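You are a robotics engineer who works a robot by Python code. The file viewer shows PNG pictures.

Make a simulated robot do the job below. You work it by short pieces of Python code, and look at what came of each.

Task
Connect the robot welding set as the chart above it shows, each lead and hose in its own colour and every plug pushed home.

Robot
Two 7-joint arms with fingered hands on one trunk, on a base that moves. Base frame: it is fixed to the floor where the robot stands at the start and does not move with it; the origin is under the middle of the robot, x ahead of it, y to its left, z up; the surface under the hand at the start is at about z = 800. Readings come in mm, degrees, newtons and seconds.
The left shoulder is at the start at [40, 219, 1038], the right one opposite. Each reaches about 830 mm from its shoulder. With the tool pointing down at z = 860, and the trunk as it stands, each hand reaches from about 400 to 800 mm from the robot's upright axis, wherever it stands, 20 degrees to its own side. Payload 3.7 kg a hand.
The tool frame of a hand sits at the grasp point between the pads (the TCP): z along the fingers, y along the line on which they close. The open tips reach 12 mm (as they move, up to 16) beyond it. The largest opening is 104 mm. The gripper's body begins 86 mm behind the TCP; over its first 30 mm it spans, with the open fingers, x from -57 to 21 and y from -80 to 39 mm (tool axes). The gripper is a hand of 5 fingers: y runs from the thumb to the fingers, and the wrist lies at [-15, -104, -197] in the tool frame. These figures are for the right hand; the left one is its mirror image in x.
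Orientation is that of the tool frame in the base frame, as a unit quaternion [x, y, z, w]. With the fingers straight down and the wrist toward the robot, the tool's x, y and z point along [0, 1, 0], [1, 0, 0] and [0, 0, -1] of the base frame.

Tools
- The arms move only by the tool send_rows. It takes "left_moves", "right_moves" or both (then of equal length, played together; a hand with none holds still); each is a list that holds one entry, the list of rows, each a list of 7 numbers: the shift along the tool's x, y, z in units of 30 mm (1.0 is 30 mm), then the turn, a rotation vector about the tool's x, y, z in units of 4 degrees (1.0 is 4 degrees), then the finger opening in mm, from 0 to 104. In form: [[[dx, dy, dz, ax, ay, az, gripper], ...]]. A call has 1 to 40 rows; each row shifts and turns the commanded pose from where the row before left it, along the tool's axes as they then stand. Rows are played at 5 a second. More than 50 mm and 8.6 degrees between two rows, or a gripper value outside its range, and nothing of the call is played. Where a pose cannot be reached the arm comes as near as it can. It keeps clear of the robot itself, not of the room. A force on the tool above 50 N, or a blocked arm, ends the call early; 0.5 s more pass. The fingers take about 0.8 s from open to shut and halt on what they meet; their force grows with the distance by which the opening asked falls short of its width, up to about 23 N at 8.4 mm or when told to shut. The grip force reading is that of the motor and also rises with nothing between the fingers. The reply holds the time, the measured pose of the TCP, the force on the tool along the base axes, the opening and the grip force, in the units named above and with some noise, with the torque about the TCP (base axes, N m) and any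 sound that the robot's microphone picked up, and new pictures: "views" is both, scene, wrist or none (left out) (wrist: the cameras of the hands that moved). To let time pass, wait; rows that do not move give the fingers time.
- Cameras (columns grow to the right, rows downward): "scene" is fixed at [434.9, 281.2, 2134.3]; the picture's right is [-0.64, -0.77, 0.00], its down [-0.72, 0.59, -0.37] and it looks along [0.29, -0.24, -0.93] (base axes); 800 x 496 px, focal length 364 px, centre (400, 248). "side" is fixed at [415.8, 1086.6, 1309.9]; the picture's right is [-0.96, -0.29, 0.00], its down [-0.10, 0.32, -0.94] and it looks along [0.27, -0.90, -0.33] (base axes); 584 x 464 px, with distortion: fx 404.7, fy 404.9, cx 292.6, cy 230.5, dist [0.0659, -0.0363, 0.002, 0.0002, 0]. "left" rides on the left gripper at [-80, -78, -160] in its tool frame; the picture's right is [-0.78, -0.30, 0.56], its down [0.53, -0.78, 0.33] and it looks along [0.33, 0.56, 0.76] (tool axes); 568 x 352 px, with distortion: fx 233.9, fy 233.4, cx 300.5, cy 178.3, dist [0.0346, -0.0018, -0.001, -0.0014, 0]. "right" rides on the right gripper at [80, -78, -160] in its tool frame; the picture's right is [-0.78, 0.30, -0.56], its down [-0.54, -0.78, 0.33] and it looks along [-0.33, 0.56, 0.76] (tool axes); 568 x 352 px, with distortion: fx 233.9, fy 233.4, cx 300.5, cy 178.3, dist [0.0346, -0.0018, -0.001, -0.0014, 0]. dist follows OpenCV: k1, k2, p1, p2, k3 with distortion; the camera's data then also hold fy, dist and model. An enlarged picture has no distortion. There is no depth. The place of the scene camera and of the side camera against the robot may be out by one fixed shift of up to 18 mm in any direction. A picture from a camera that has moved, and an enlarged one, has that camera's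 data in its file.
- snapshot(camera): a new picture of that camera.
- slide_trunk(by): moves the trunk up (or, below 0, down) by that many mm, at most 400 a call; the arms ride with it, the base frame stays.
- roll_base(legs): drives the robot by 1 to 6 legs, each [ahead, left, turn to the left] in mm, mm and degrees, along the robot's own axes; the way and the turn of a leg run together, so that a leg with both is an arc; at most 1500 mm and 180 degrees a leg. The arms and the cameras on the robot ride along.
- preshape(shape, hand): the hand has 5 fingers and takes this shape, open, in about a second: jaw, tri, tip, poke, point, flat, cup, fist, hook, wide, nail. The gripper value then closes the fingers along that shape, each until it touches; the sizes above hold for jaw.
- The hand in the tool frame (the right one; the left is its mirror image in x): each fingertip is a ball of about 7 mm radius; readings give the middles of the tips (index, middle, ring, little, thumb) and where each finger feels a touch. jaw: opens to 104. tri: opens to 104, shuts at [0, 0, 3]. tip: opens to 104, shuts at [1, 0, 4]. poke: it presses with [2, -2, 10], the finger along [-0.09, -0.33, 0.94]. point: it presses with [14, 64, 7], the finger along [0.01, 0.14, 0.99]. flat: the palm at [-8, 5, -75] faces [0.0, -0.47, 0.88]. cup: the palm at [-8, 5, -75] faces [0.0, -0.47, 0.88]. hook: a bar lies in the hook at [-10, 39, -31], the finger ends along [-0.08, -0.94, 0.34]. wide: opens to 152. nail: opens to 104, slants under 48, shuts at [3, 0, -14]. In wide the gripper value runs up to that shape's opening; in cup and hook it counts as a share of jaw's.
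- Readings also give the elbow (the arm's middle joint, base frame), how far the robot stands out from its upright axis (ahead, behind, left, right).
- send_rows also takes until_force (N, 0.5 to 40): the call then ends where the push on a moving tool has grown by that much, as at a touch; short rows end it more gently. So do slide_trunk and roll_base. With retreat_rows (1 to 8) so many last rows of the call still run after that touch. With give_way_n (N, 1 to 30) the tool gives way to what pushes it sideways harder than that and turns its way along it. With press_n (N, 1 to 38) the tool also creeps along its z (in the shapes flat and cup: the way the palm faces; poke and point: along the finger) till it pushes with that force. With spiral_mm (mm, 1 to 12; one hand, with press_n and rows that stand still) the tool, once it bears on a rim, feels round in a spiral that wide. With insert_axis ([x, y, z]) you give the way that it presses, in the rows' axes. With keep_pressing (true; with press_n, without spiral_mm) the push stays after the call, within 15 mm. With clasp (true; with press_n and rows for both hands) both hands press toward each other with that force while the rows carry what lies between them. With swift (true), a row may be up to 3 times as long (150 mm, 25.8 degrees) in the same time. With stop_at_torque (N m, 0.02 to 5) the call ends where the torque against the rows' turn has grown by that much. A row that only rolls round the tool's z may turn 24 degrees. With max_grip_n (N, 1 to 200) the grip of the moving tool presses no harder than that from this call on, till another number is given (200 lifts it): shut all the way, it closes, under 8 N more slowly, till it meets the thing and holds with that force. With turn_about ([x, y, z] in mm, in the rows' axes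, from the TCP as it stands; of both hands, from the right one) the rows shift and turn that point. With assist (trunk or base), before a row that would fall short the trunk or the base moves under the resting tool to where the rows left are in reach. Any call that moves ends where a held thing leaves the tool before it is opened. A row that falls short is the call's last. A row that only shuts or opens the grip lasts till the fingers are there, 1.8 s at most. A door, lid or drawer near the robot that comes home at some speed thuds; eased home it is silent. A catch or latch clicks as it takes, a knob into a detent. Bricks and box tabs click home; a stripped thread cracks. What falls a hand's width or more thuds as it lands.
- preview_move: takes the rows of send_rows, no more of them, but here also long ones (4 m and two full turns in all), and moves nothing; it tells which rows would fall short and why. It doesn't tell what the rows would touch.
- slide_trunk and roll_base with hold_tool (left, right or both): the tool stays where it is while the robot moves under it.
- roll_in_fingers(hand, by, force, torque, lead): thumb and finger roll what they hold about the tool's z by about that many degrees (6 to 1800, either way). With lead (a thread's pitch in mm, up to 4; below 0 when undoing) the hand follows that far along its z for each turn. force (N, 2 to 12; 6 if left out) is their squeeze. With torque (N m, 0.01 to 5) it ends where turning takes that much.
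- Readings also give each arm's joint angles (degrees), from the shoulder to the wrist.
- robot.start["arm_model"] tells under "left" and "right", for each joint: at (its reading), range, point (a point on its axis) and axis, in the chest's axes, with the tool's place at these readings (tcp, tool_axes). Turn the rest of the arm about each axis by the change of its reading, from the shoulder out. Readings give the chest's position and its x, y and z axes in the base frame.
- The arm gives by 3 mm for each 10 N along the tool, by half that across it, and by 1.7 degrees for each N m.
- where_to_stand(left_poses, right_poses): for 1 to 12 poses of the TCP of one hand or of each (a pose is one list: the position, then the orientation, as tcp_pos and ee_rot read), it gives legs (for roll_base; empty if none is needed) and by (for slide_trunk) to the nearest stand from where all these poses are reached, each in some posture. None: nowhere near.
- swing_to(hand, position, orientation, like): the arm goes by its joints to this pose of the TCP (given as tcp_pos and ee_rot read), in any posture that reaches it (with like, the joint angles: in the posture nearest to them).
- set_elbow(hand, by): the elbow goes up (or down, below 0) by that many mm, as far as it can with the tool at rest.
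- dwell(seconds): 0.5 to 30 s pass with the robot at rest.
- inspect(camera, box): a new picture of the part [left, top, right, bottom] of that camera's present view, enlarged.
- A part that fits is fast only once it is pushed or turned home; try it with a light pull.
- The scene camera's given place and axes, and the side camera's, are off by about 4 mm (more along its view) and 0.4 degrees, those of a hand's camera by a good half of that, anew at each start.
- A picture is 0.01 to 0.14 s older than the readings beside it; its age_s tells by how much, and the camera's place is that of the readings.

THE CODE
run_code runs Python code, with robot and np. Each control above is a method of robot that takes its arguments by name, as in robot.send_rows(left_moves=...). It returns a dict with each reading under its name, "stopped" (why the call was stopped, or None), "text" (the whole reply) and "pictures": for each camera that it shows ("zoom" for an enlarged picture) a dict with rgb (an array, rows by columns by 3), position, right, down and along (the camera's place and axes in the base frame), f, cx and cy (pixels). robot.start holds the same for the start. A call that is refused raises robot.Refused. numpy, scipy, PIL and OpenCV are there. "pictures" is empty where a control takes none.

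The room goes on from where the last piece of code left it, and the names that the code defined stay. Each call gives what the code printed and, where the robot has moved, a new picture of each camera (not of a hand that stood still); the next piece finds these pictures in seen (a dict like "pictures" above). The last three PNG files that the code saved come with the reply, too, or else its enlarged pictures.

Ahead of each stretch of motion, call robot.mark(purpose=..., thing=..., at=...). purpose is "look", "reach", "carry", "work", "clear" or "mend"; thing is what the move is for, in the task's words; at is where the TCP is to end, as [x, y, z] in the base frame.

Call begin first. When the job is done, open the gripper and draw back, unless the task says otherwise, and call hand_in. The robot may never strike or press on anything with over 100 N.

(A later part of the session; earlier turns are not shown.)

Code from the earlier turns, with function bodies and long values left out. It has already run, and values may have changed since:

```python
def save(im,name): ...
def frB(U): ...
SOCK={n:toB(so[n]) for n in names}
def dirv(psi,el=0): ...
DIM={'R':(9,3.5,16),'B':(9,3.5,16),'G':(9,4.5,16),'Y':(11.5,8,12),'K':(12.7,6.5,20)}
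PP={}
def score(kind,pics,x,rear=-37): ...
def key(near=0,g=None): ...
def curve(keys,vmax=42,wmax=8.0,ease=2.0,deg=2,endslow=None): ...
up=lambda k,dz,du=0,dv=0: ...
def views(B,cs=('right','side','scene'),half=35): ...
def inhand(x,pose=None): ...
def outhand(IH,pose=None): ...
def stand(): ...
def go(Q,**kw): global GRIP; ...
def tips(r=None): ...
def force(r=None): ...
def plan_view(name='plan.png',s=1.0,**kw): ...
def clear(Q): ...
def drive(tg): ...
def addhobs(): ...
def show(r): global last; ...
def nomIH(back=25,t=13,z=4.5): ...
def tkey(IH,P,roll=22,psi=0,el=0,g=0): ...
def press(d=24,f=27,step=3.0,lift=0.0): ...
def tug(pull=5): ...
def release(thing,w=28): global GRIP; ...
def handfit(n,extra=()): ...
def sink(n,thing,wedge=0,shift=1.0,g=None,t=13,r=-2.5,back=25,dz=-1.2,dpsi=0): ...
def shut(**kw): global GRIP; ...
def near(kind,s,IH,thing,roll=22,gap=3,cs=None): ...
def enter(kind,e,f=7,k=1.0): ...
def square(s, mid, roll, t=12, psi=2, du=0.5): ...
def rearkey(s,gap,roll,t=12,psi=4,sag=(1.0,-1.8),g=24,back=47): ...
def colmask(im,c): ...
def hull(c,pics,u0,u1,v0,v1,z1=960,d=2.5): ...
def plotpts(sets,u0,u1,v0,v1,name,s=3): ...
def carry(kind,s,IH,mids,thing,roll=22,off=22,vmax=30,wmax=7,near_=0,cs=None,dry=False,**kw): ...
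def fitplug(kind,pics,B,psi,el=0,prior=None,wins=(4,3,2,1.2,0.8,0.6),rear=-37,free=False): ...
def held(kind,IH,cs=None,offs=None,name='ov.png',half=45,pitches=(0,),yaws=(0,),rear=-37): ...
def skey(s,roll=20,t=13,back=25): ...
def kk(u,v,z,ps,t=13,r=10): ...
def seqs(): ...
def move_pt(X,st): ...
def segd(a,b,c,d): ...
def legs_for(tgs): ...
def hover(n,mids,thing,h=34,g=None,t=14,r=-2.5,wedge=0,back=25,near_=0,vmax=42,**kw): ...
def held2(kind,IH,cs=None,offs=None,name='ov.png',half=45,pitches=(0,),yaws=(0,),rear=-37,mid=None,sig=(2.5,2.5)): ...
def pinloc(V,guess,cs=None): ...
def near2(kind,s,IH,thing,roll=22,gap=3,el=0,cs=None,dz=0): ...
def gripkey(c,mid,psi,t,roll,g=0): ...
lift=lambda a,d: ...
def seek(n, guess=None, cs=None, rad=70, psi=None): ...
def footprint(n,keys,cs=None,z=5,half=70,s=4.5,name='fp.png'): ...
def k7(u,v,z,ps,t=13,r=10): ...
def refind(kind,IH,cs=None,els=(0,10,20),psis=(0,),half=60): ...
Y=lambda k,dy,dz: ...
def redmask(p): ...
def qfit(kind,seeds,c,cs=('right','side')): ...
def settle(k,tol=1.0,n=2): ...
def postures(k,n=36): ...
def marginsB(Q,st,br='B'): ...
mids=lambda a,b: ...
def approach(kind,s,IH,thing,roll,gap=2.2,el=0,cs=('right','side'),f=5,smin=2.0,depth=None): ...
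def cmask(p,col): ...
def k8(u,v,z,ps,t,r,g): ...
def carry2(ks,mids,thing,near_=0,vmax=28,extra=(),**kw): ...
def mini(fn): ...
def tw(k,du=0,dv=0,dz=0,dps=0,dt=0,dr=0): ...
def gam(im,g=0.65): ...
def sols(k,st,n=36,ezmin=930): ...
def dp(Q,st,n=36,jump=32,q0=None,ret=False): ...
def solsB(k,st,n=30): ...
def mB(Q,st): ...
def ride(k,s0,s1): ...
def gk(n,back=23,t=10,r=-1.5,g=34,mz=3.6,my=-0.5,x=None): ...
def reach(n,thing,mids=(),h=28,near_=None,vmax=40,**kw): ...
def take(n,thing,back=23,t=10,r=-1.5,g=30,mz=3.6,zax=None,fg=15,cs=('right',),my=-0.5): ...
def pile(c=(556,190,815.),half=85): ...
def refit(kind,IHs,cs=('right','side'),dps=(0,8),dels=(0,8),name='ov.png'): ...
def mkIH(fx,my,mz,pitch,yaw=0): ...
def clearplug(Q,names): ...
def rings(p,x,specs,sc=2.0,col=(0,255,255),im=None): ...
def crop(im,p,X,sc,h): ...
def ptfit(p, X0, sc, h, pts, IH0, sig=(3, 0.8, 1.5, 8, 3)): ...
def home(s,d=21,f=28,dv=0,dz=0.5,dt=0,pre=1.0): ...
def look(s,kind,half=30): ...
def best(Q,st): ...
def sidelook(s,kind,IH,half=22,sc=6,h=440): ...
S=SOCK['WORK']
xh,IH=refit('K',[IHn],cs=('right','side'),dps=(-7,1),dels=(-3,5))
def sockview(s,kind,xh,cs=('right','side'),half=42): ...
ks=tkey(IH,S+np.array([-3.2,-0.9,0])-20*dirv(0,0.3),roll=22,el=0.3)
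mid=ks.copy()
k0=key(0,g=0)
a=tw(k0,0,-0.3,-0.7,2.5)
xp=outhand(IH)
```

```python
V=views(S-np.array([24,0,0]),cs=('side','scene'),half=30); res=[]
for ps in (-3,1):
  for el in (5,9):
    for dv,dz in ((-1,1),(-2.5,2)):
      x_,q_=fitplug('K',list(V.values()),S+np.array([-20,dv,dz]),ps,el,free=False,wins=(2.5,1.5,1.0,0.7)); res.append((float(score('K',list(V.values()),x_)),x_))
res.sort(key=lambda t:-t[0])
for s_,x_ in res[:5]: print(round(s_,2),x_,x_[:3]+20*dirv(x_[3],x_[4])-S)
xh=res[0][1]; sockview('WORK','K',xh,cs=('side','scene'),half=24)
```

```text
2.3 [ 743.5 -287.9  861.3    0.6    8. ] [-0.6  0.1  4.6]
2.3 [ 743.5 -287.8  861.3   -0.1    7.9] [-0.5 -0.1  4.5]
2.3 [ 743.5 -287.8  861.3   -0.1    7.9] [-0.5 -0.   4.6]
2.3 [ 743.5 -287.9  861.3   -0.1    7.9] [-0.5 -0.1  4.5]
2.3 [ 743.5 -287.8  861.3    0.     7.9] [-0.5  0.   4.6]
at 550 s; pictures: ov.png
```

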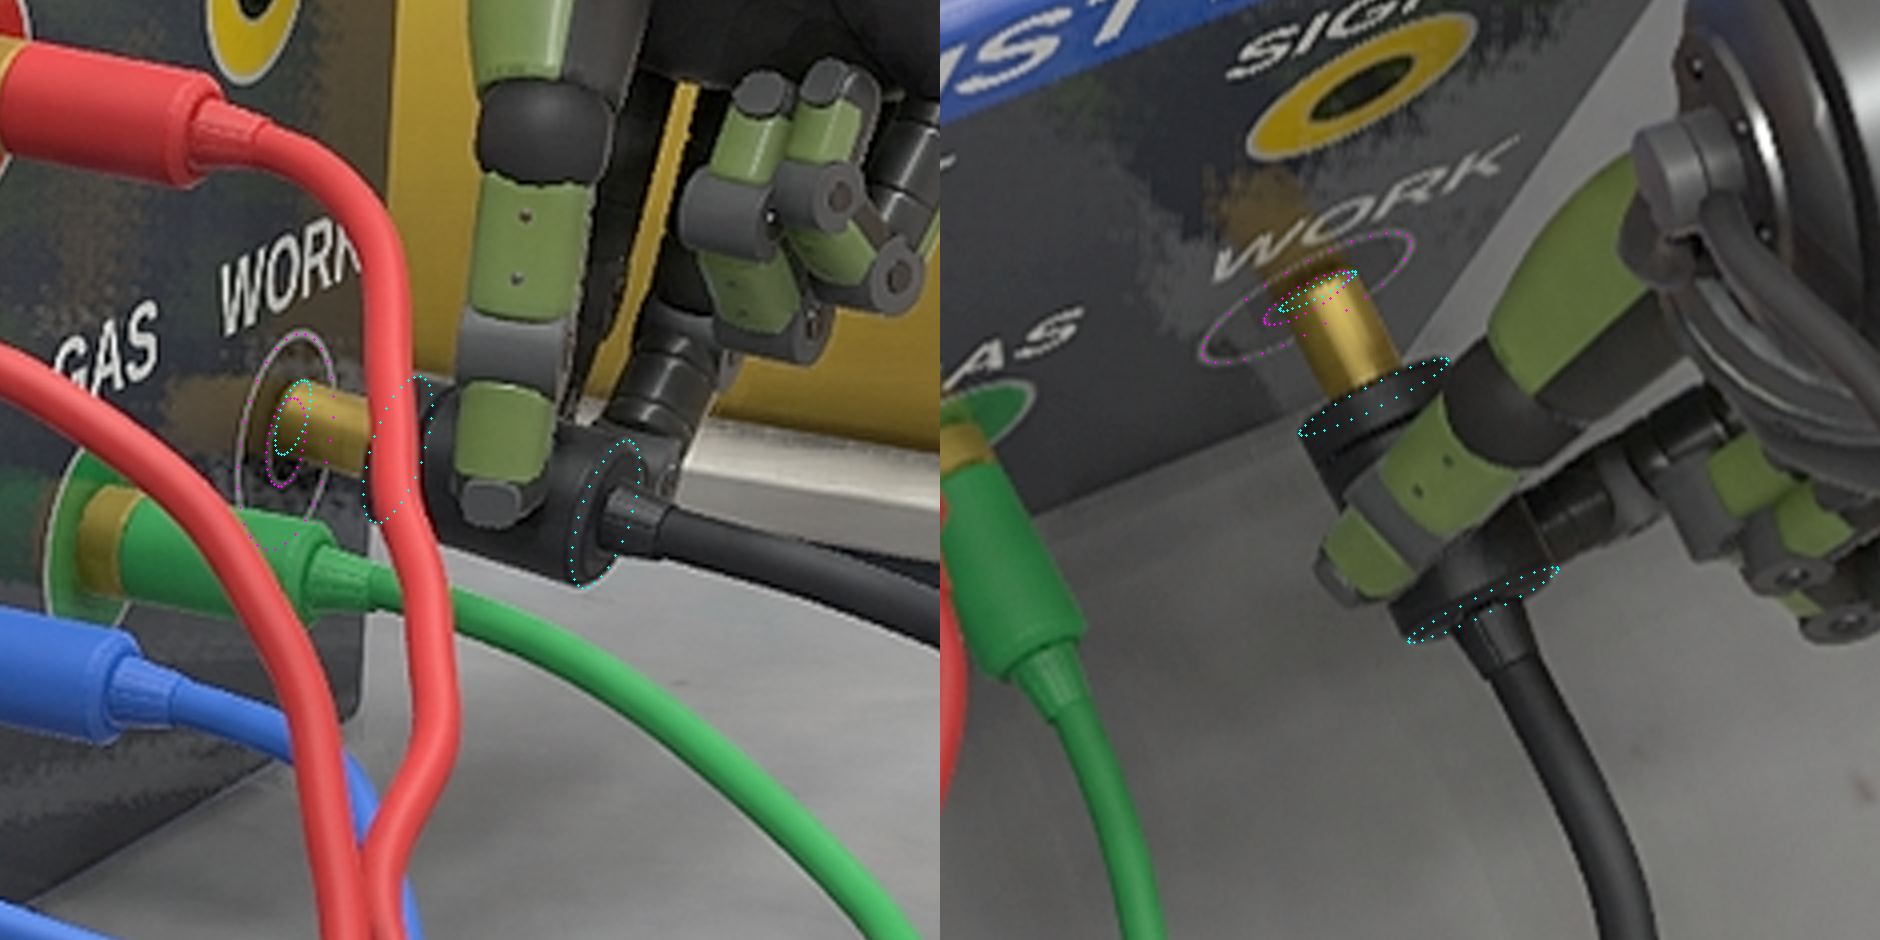

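```python
IH=inhand(xh); print(IH)
ks=tkey(IH,S+np.array([-2.0,0,-0.5])-20*dirv(0,1.0),roll=24,el=1.0); print(ks,clear([ks]),clear([tw(ks,10)]),clear([tw(ks,22,0,0,0,5)]))
k0=key(0,g=0)
go([tw(k0,-2.5),(tw(k0,-3)+tw(ks,-1))/2,tw(ks,-0.5),ks]); tips()
def fit2(s,kind,seeds,cs=('side','scene'),show_=True):
    S=SOCK[s]; L=DIM[kind][2]; V=views(S-np.array([24,0,0]),cs=cs,half=30); res=[]
    for P_,ps,el in seeds:
        x_,q_=fitplug(kind,list(V.values()),np.array(P_,float),ps,el,free=False,wins=(2.5,1.5,1.0,0.7)); res.append((float(score(kind,list(V.values()),x_)),x_))
    res.sort(key=lambda t:-t[0]); s_,x_=res[0]; e=x_[:3]+L*dirv(x_[3],x_[4])-S
    print('fit2',x_,round(s_,2),'tip',e)
    if show_: sockview(s,kind,x_,cs=cs,half=24)
    return x_,e,s_
xp=outhand(IH); print(xp)
xh,e,s_=fit2('WORK','K',[(xp[:3]+np.array([du,0,dz]),xp[3],xp[4]+de) for du in (0,1.5) for dz,de in ((0,0),(1.5,4))])
```

```text
(array([21.1, -0.6,  1.7]), array([ 1. ,  0. , -0.1]))
[ 720.9 -290.1  860.4    2.3   -1.4   24.     0. ] (-1.3, 0, 0) (-1.3, 0, 0) (4.7, 0, 4)
t 551.3 stopped: None | tcp [ 721.6 -291.1  861.7] [ 2.7 -0.9 24. ] | F [-0.2  0.7 -0.9] | w 17.6 g 14.7 | q [  13.   93.  -18.   41.  -97.   86. -107.]
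   > right_touch: [[9.1, 10.4, 2.7], [-7.4, 9.5, 2.8], -, -, [-1.2, -14.8, 3.2]]
tips z [851.8 853.8 866.7] tool [[8.3, 15.1, 4.0], [-9.3, 14.4, 2.4], [-1.7, -19.2, 3.1]]
[ 742.6 -288.7  860.1    0.3    1.4]
fit2 [ 743.3 -287.8  860.6   -3.1    2.4] 2.29 tip [-0.6 -1.   1.9]
at 551 s; pictures: scene, right, side, ov.png
```

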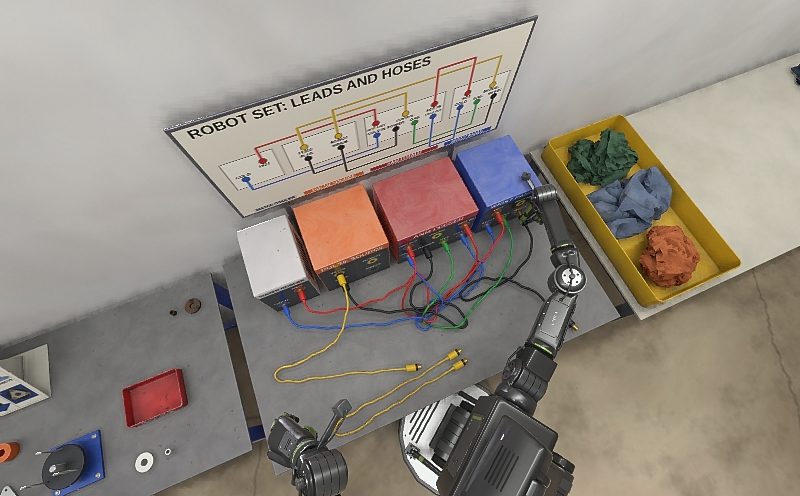

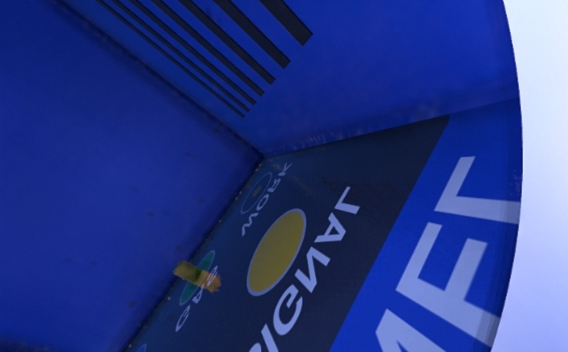

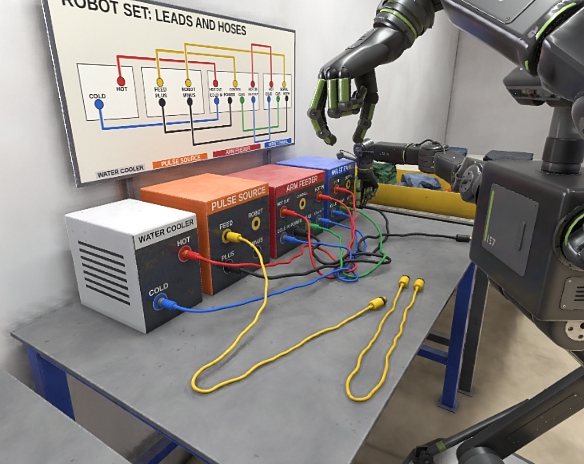

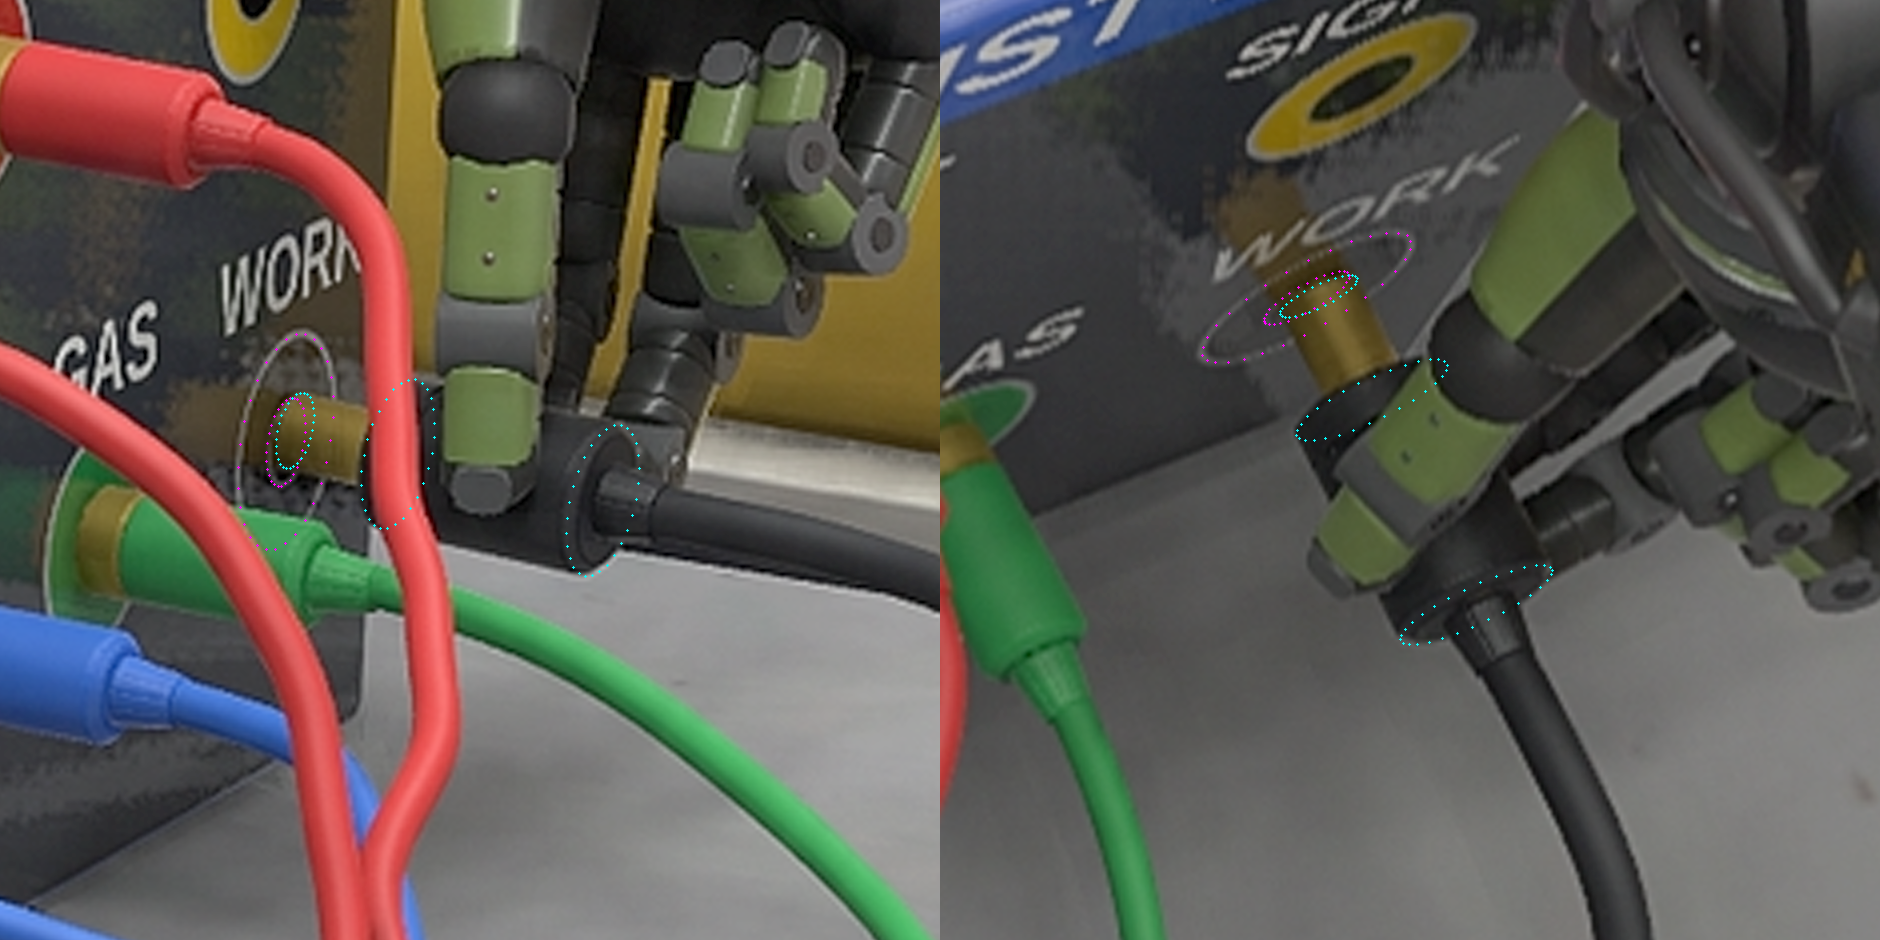

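```python
IH=inhand(xh); k0=key(0,g=0); a=tw(k0,-1.2,0.9,-2.1,0.6)
go([tw(k0,-1.5),a,a]); xp=outhand(IH); print(xp)
xh,e,s_=fit2('WORK','K',[(xp[:3]+np.array([du,0,dz]),xp[3],xp[4]+de) for du in (0,1.0) for dz,de in ((0,0),(1,2))])
if s_>1.8 and np.abs(e[1:]).max()<1.0:
    IH=inhand(xh); a=tw(key(0,g=0),0,-e[1]*0.7,-e[2]*0.7)
    go([tw(a,d_,0,min(1.2,max(0,d_-5)*0.3),0,min(3,max(0,d_-5)*0.5)) for d_ in np.arange(1.5,18,2.)],until_force=6); tips()
    xp=outhand(IH); xh,e,s_=fit2('WORK','K',[(np.array([xp[0]+du,S[1],S[2]]),-1,de) for du in (0,-2,-4) for de in (0,3)])
```

```text
t 552.3 stopped: None | tcp [ 721.6 -288.3  860.3] [ 3.  -1.  23.9] | F [-0.6  0.3 -1.8] | w 17.6 g 15.1 | q [  13.   94.  -21.   42.  -94.   85. -107.]
   > right_touch: [[8.7, 10.7, 2.3], [-9.4, 10.0, 2.2], -, -, [-0.6, -14.0, 3.2]]
[ 743.3 -284.8  859.2   -2.8    2.3]
fit2 [ 742.8 -286.6  857.5   -3.3    2.6] 2.3 tip [-1.1  0.1 -1.1]
at 554 s; pictures: scene, right, side, ov.png
```

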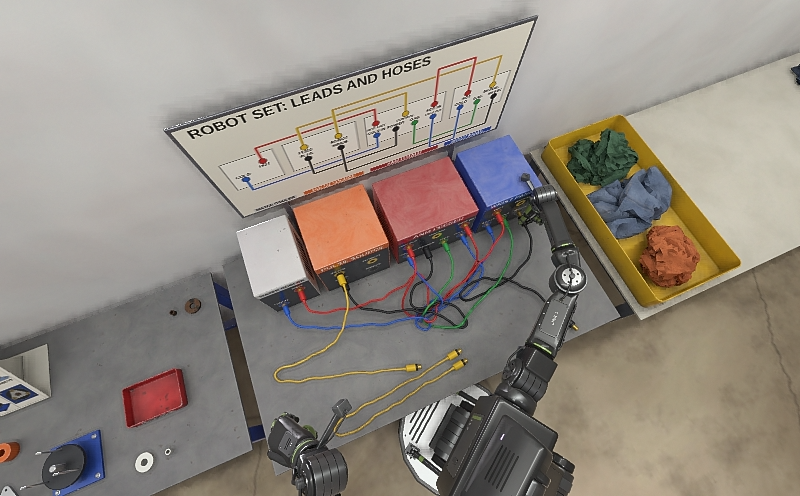

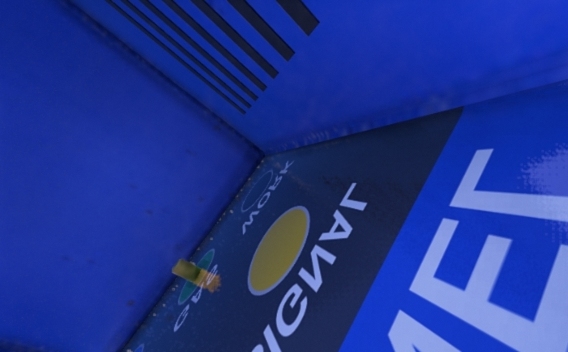

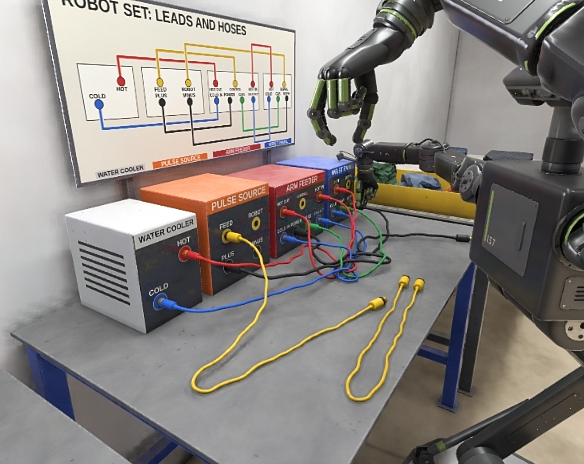

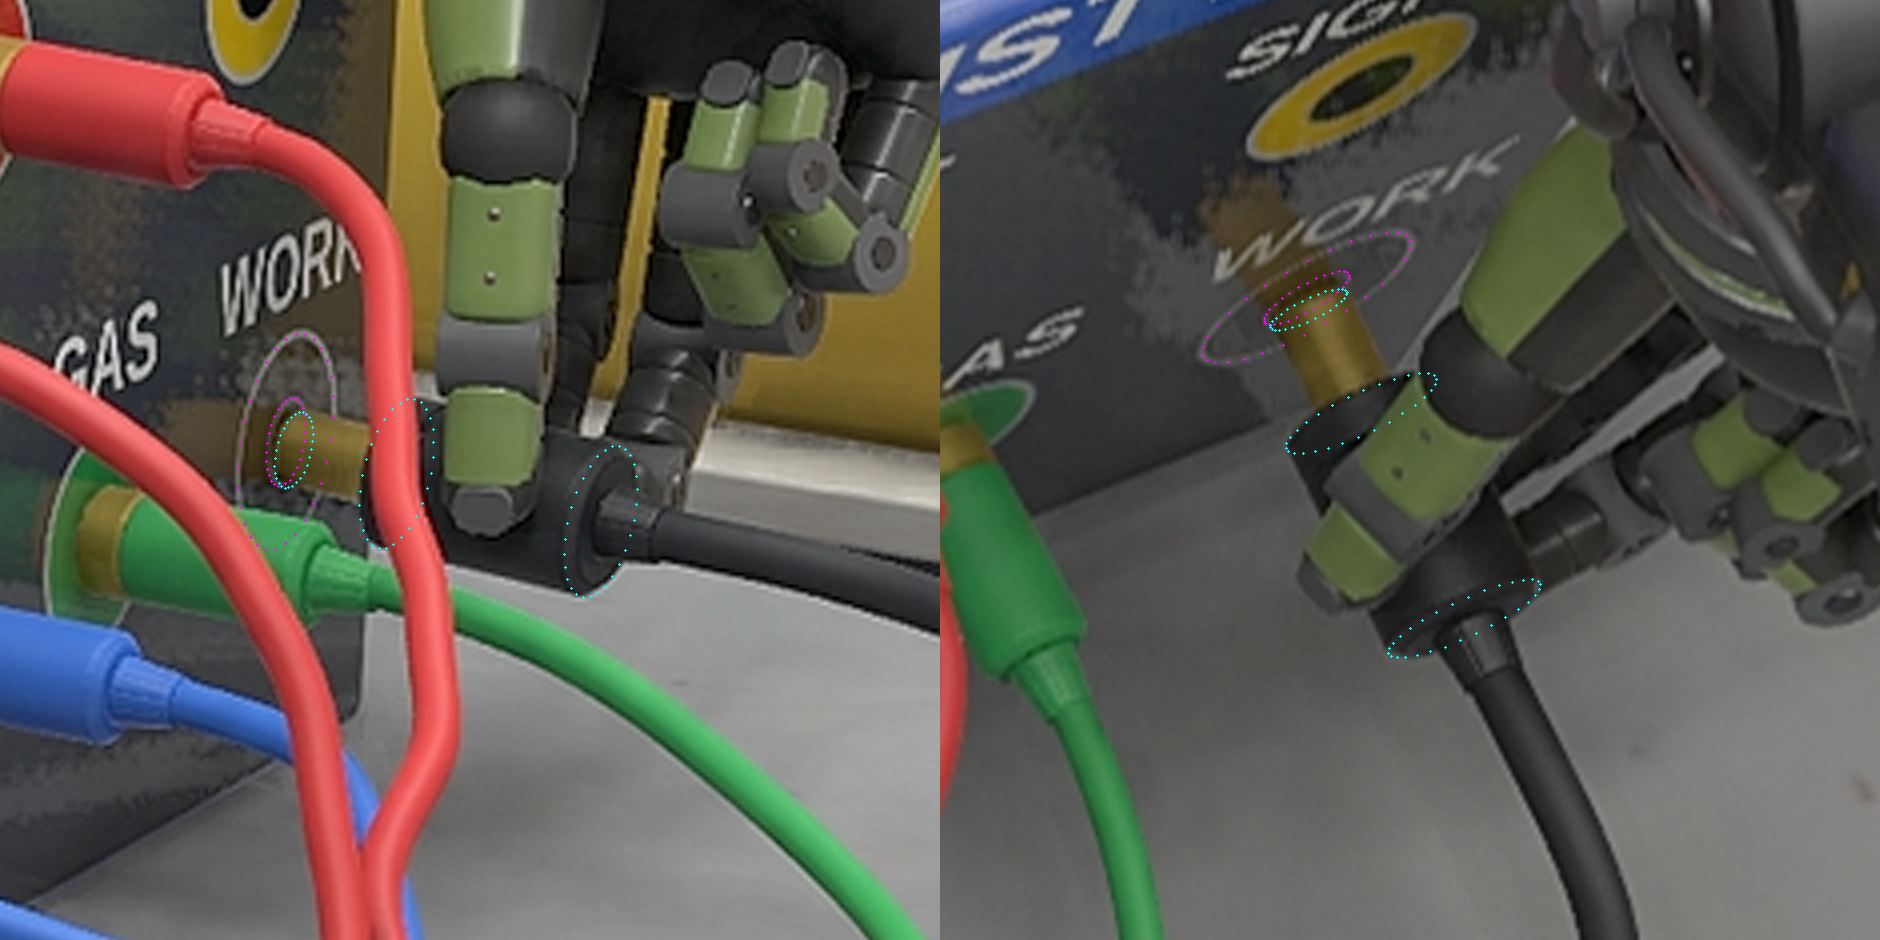

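```python
IH=inhand(xh); a=tw(key(0,g=0),0,0,0.7)
def ramp(d_,a0,a1): return float(np.clip((d_-a0)/(a1-a0),0,1))
go([tw(a,d_,-2.0*ramp(d_,4,9),2.0*ramp(d_,4,9),0,4*ramp(d_,6,16)) for d_ in np.arange(1.5,18,2.)],until_force=6); tips()
xp=outhand(IH); xh,e,s_=fit2('WORK','K',[(np.array([xp[0]+du,S[1],S[2]]),-1,de) for du in (0,-2,-4) for de in (0,3)])
```

```text
t 560.1 stopped: stopped in row 8 (right hand): the force on the tool changed by as much as was asked; the commanded pose now lies on the row's line, as far along as the tool got | tcp [ 731.1 -292.9  861.3] [ 3.4  1.2 23.6] | F [-1.   1.6 -2.1] | w 17.5 g 15.2 | q [  15.   91.  -14.   40. -102.   86. -108.]
   > right_touch: [[9.4, 9.9, 2.6], [-7.9, 10.2, 3.0], -, -, [-1.7, -14.2, 3.2]]
tips z [851.7 852.4 865.9] tool [[8.3, 15.1, 4.0], [-7.8, 14.7, 3.1], [-2.5, -19.0, 3.2]]
fit2 [ 754.  -287.8  858.8    0.3    2. ] 2.07 tip [10.1  0.1 -0. ]
at 560 s; pictures: scene, right, side, ov.png
```

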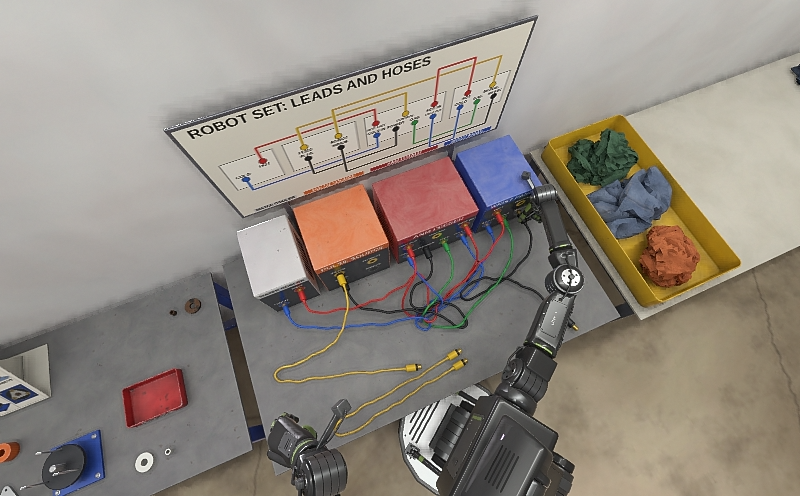

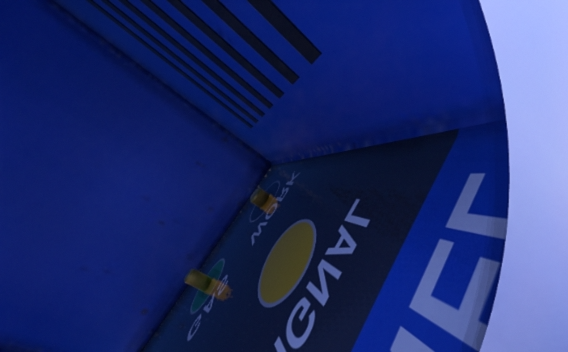

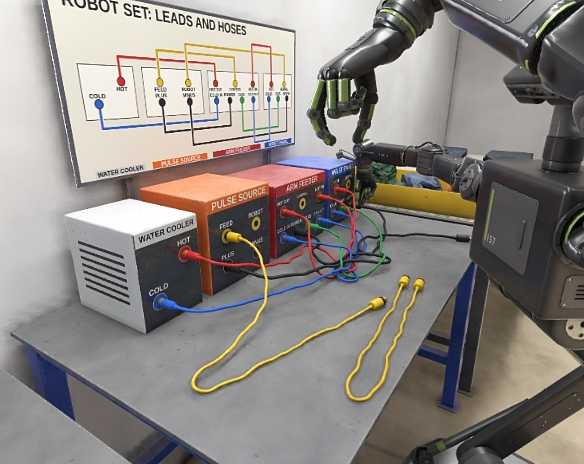

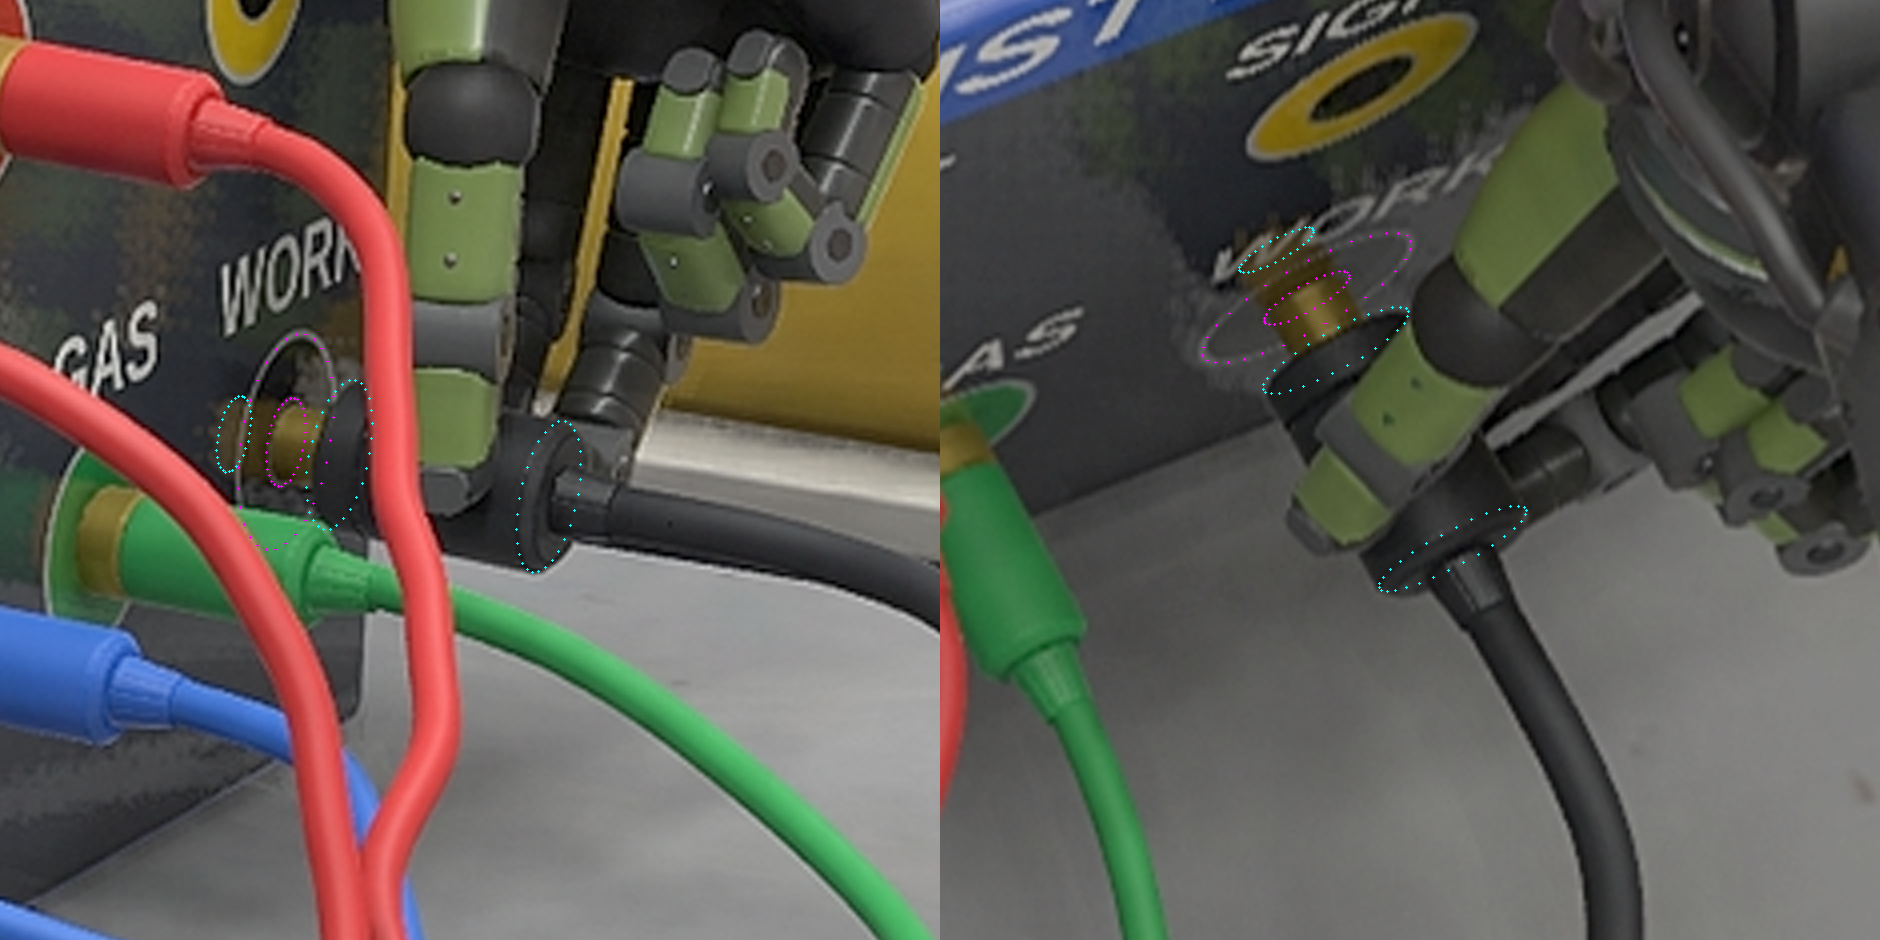

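```python
r=home('WORK',d=24,f=28,dv=1.8,dz=1.0,dt=4,pre=1.0)
xh,e,s_=fit2('WORK','K',[(np.array([S[0]-g_,S[1],S[2]]),0,0) for g_ in (0.5,3,6,8)])
```

```text
t 560.9 stopped: None | tcp [ 729.2 -291.7  861.4] [ 3.1  1.6 24. ] | F [-1.4  1.4 -3.4] | w 14.8 g 23.0 | q [  10.   93.  -16.   41.  -95.   83. -106.]
   > right_touch: [[8.9, 11.0, 2.6], [-9.0, 8.5, 4.8], -, -, [-2.5, -14.4, 3.3]]
t 562.8 stopped: None | tcp [ 747.7 -290.9  862.6] [ 2.7  4.9 24. ] | F [-20.    3.   -0.3] | w 14.6 g 22.9 | q [  32.   84.  -10.   36. -122.   90. -109.]
   > right_touch: [[7.5, 9.7, 2.8], [-9.8, 8.9, 3.3], -, -, [-6.4, -14.5, 3.2]]
   > heard: snap
tips z [854.8 852.6 867.5] tool [[7.1, 13.5, 3.1], [-9.3, 14.2, 3.8], [-5.6, -18.7, 2.5]]
fit2 [ 763.1 -287.4  859.5    0.4   -0.2] 1.58 tip [19.2  0.5 -0.1]
at 563 s; pictures: scene, right, side, ov.png
```

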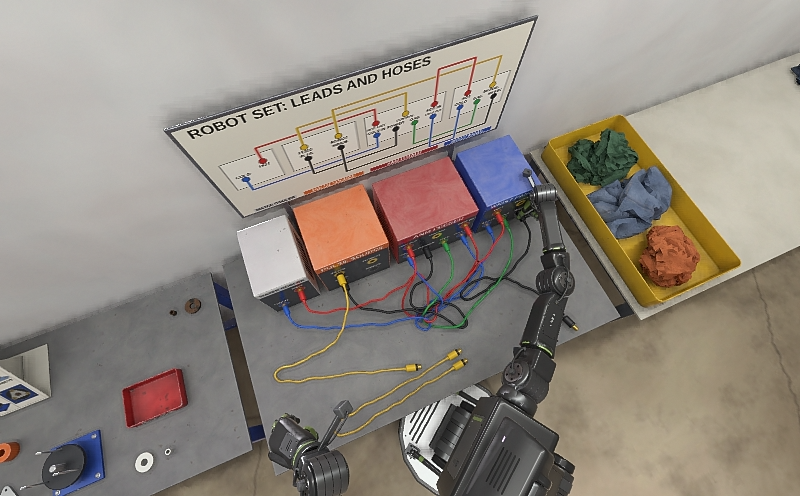

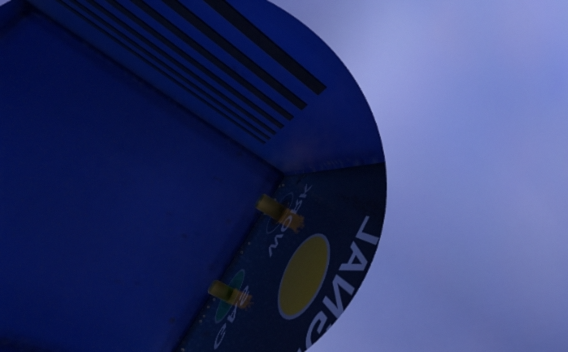

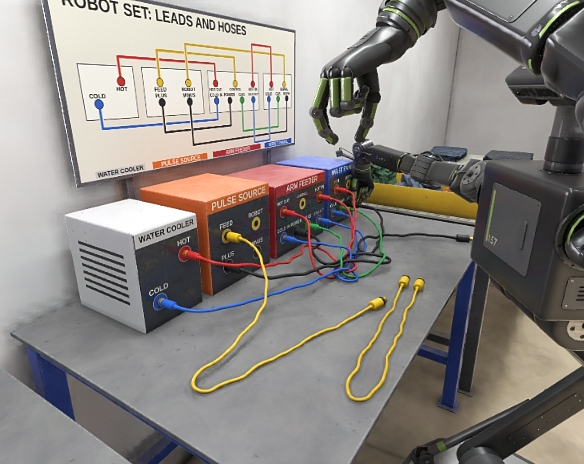

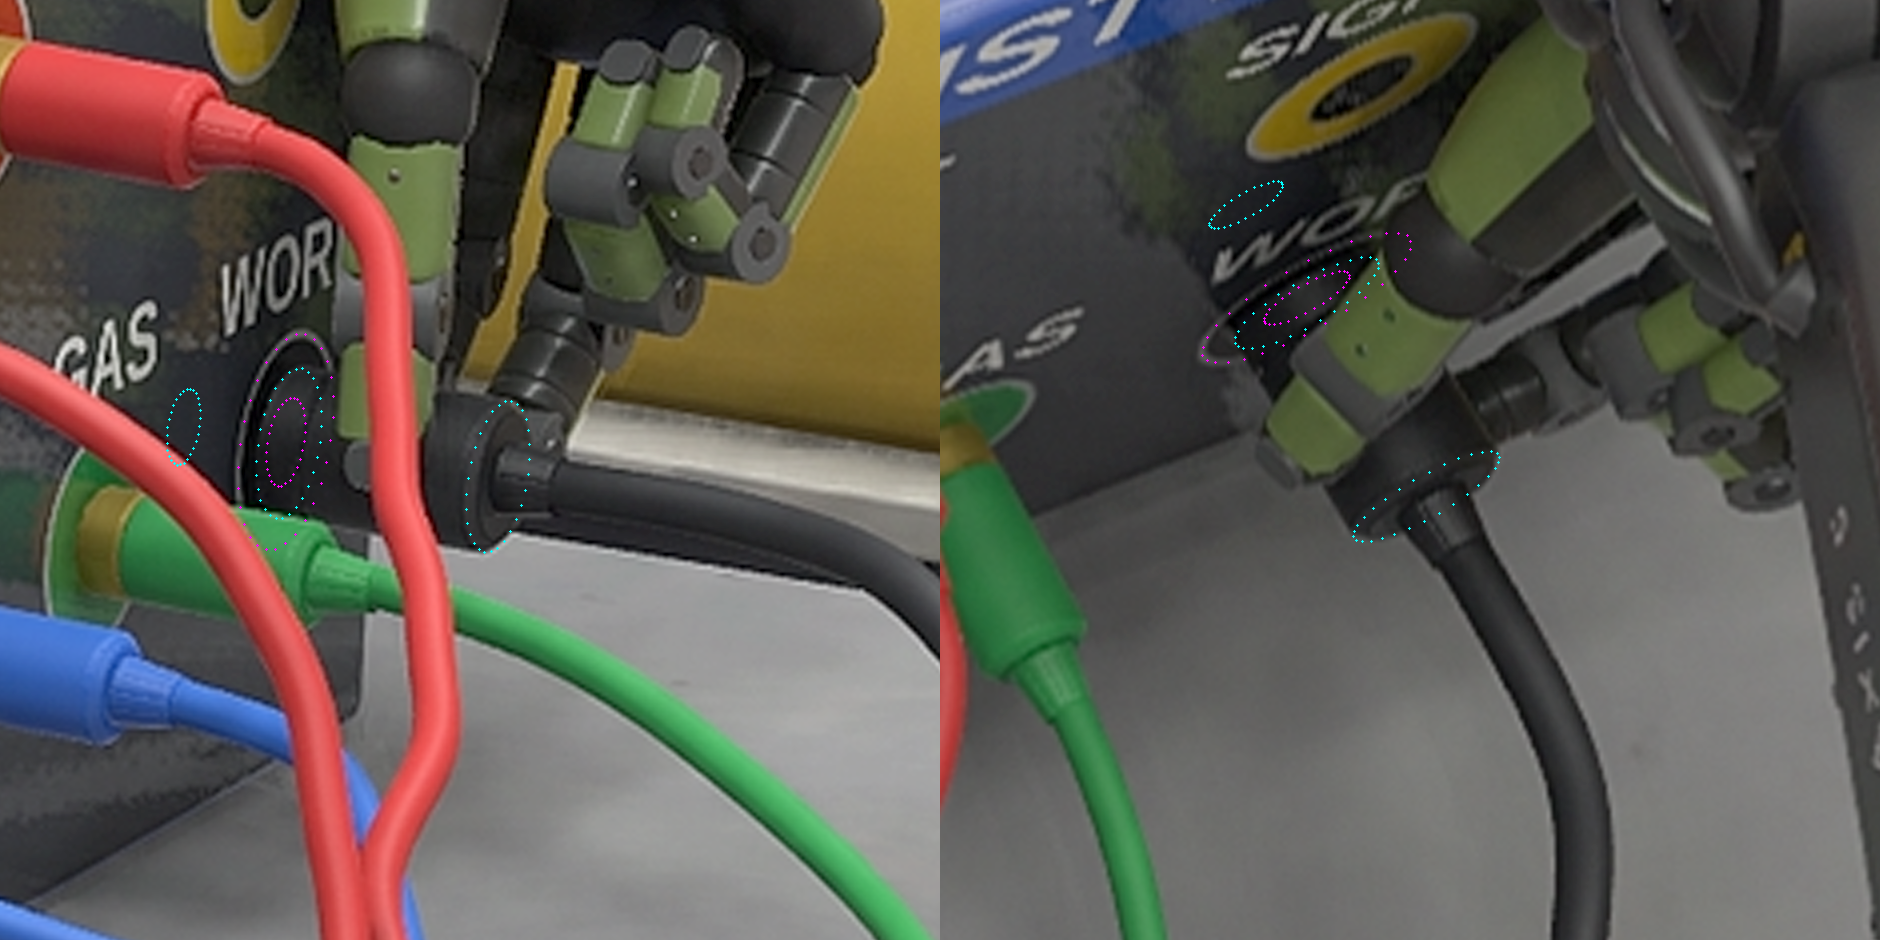

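```python
k0=key(0,g=0)
robot.mark(purpose='work',thing='black lead plug in WORK, light pull',at=frB(tw(k0,-6)[:3]).tolist())
tug(5); tips(); F=force(); print(F)
xh,e,s_=fit2('WORK','K',[(np.array([S[0]-g_,S[1],S[2]]),0,0) for g_ in (0.5,3)],show_=False)
p=views(np.array([320,-260,812.]),cs=('scene',),half=60)['scene']
PP['KB2']=np.array([312,-268,812.2,-145,0.])
try: seek('KB2',cs=('scene','side'),rad=60)
except Exception as ex: print('seek',ex)
plan_view('plan.png',1.3,u0=230,v0=-430,v1=830)
kp=gk('KB2',back=25,t=22,g=36,mz=4.2); d=dirv(kp[3])
ks_=[kp,tw(kp,120*d[0],120*d[1],18),tw(kp,240*d[0],240*d[1],22),k8(200,-400,870,-110,25,0,0),k8(400,-250,905,-50,35,3,0),k8(500,30,925,0,35,8,0)]
print(np.round(ks_)); print(mB(ks_,stand()))
for s_ in ((78,240,50,1072),(78,240,55,1072),(70,280,52,1072),(60,320,48,1072)):
    print(s_,mB([ride(ks_[-1],stand(),s_),k8(640,330,920,25,28,15,0),k8(712,317,863,0,19,22,0),k8(742,317,863,0,22,22,0)],s_),ride(ks_[-1],stand(),s_).round(0))
```

```text
t 563.9 stopped: None | tcp [ 741.8 -289.3  861.8] [ 3.4  6.1 23.8] | F [ 7.4 -3.2 -2. ] | w 14.3 g 22.8 | q [  15.   97.  -30.   44.  -86.   76. -102.]
   > right_touch: [[9.4, 12.0, 3.9], [-9.8, 9.9, 3.2], -, -, [-3.2, -13.0, 3.1]]
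tips z [853.3 851.9 866.1] tool [[9.9, 15.6, 3.5], [-9.5, 14.5, 3.4], [-3.0, -17.6, 2.8]]
[ 7.4 -3.2 -2. ]
fit2 [ 765.2 -286.6  860.2    0.     1.8] 1.6 tip [21.3  1.2  1.3]
KB2 (array([ 304.1, -265.4,  811.4, -160.7,   -1.1]), (130, 139), 1.93)
[[ 329. -256.  816. -161.   22.   -2.   36.]
 [ 216. -296.  834. -161.   22.   -2.   36.]
 [ 102. -335.  838. -161.   22.   -2.   36.]
 [ 200. -400.  870. -110.   25.    0.    0.]
 [ 400. -250.  905.  -50.   35.    3.    0.]
 [ 500.   30.  925.    0.   35.    8.    0.]]
[25, 32, 4, 27, -1, -1]
(78, 240, 50, 1072) [-1, 21, 17, 17] [533. 165. 925.  15.  35.   8.   0.]
(78, 240, 55, 1072) [-1, 17, 25, 24] [538. 204. 925.  20.  35.   8.   0.]
(70, 280, 52, 1072) [-1, 15, 28, 25] [527. 220. 925.  17.  35.   8.   0.]
(60, 320, 48, 1072) [-1, 16, 28, 25] [512. 229. 925.  13.  35.   8.   0.]
at 564 s; pictures: scene, right, left, side, ov.png, plan.png
```

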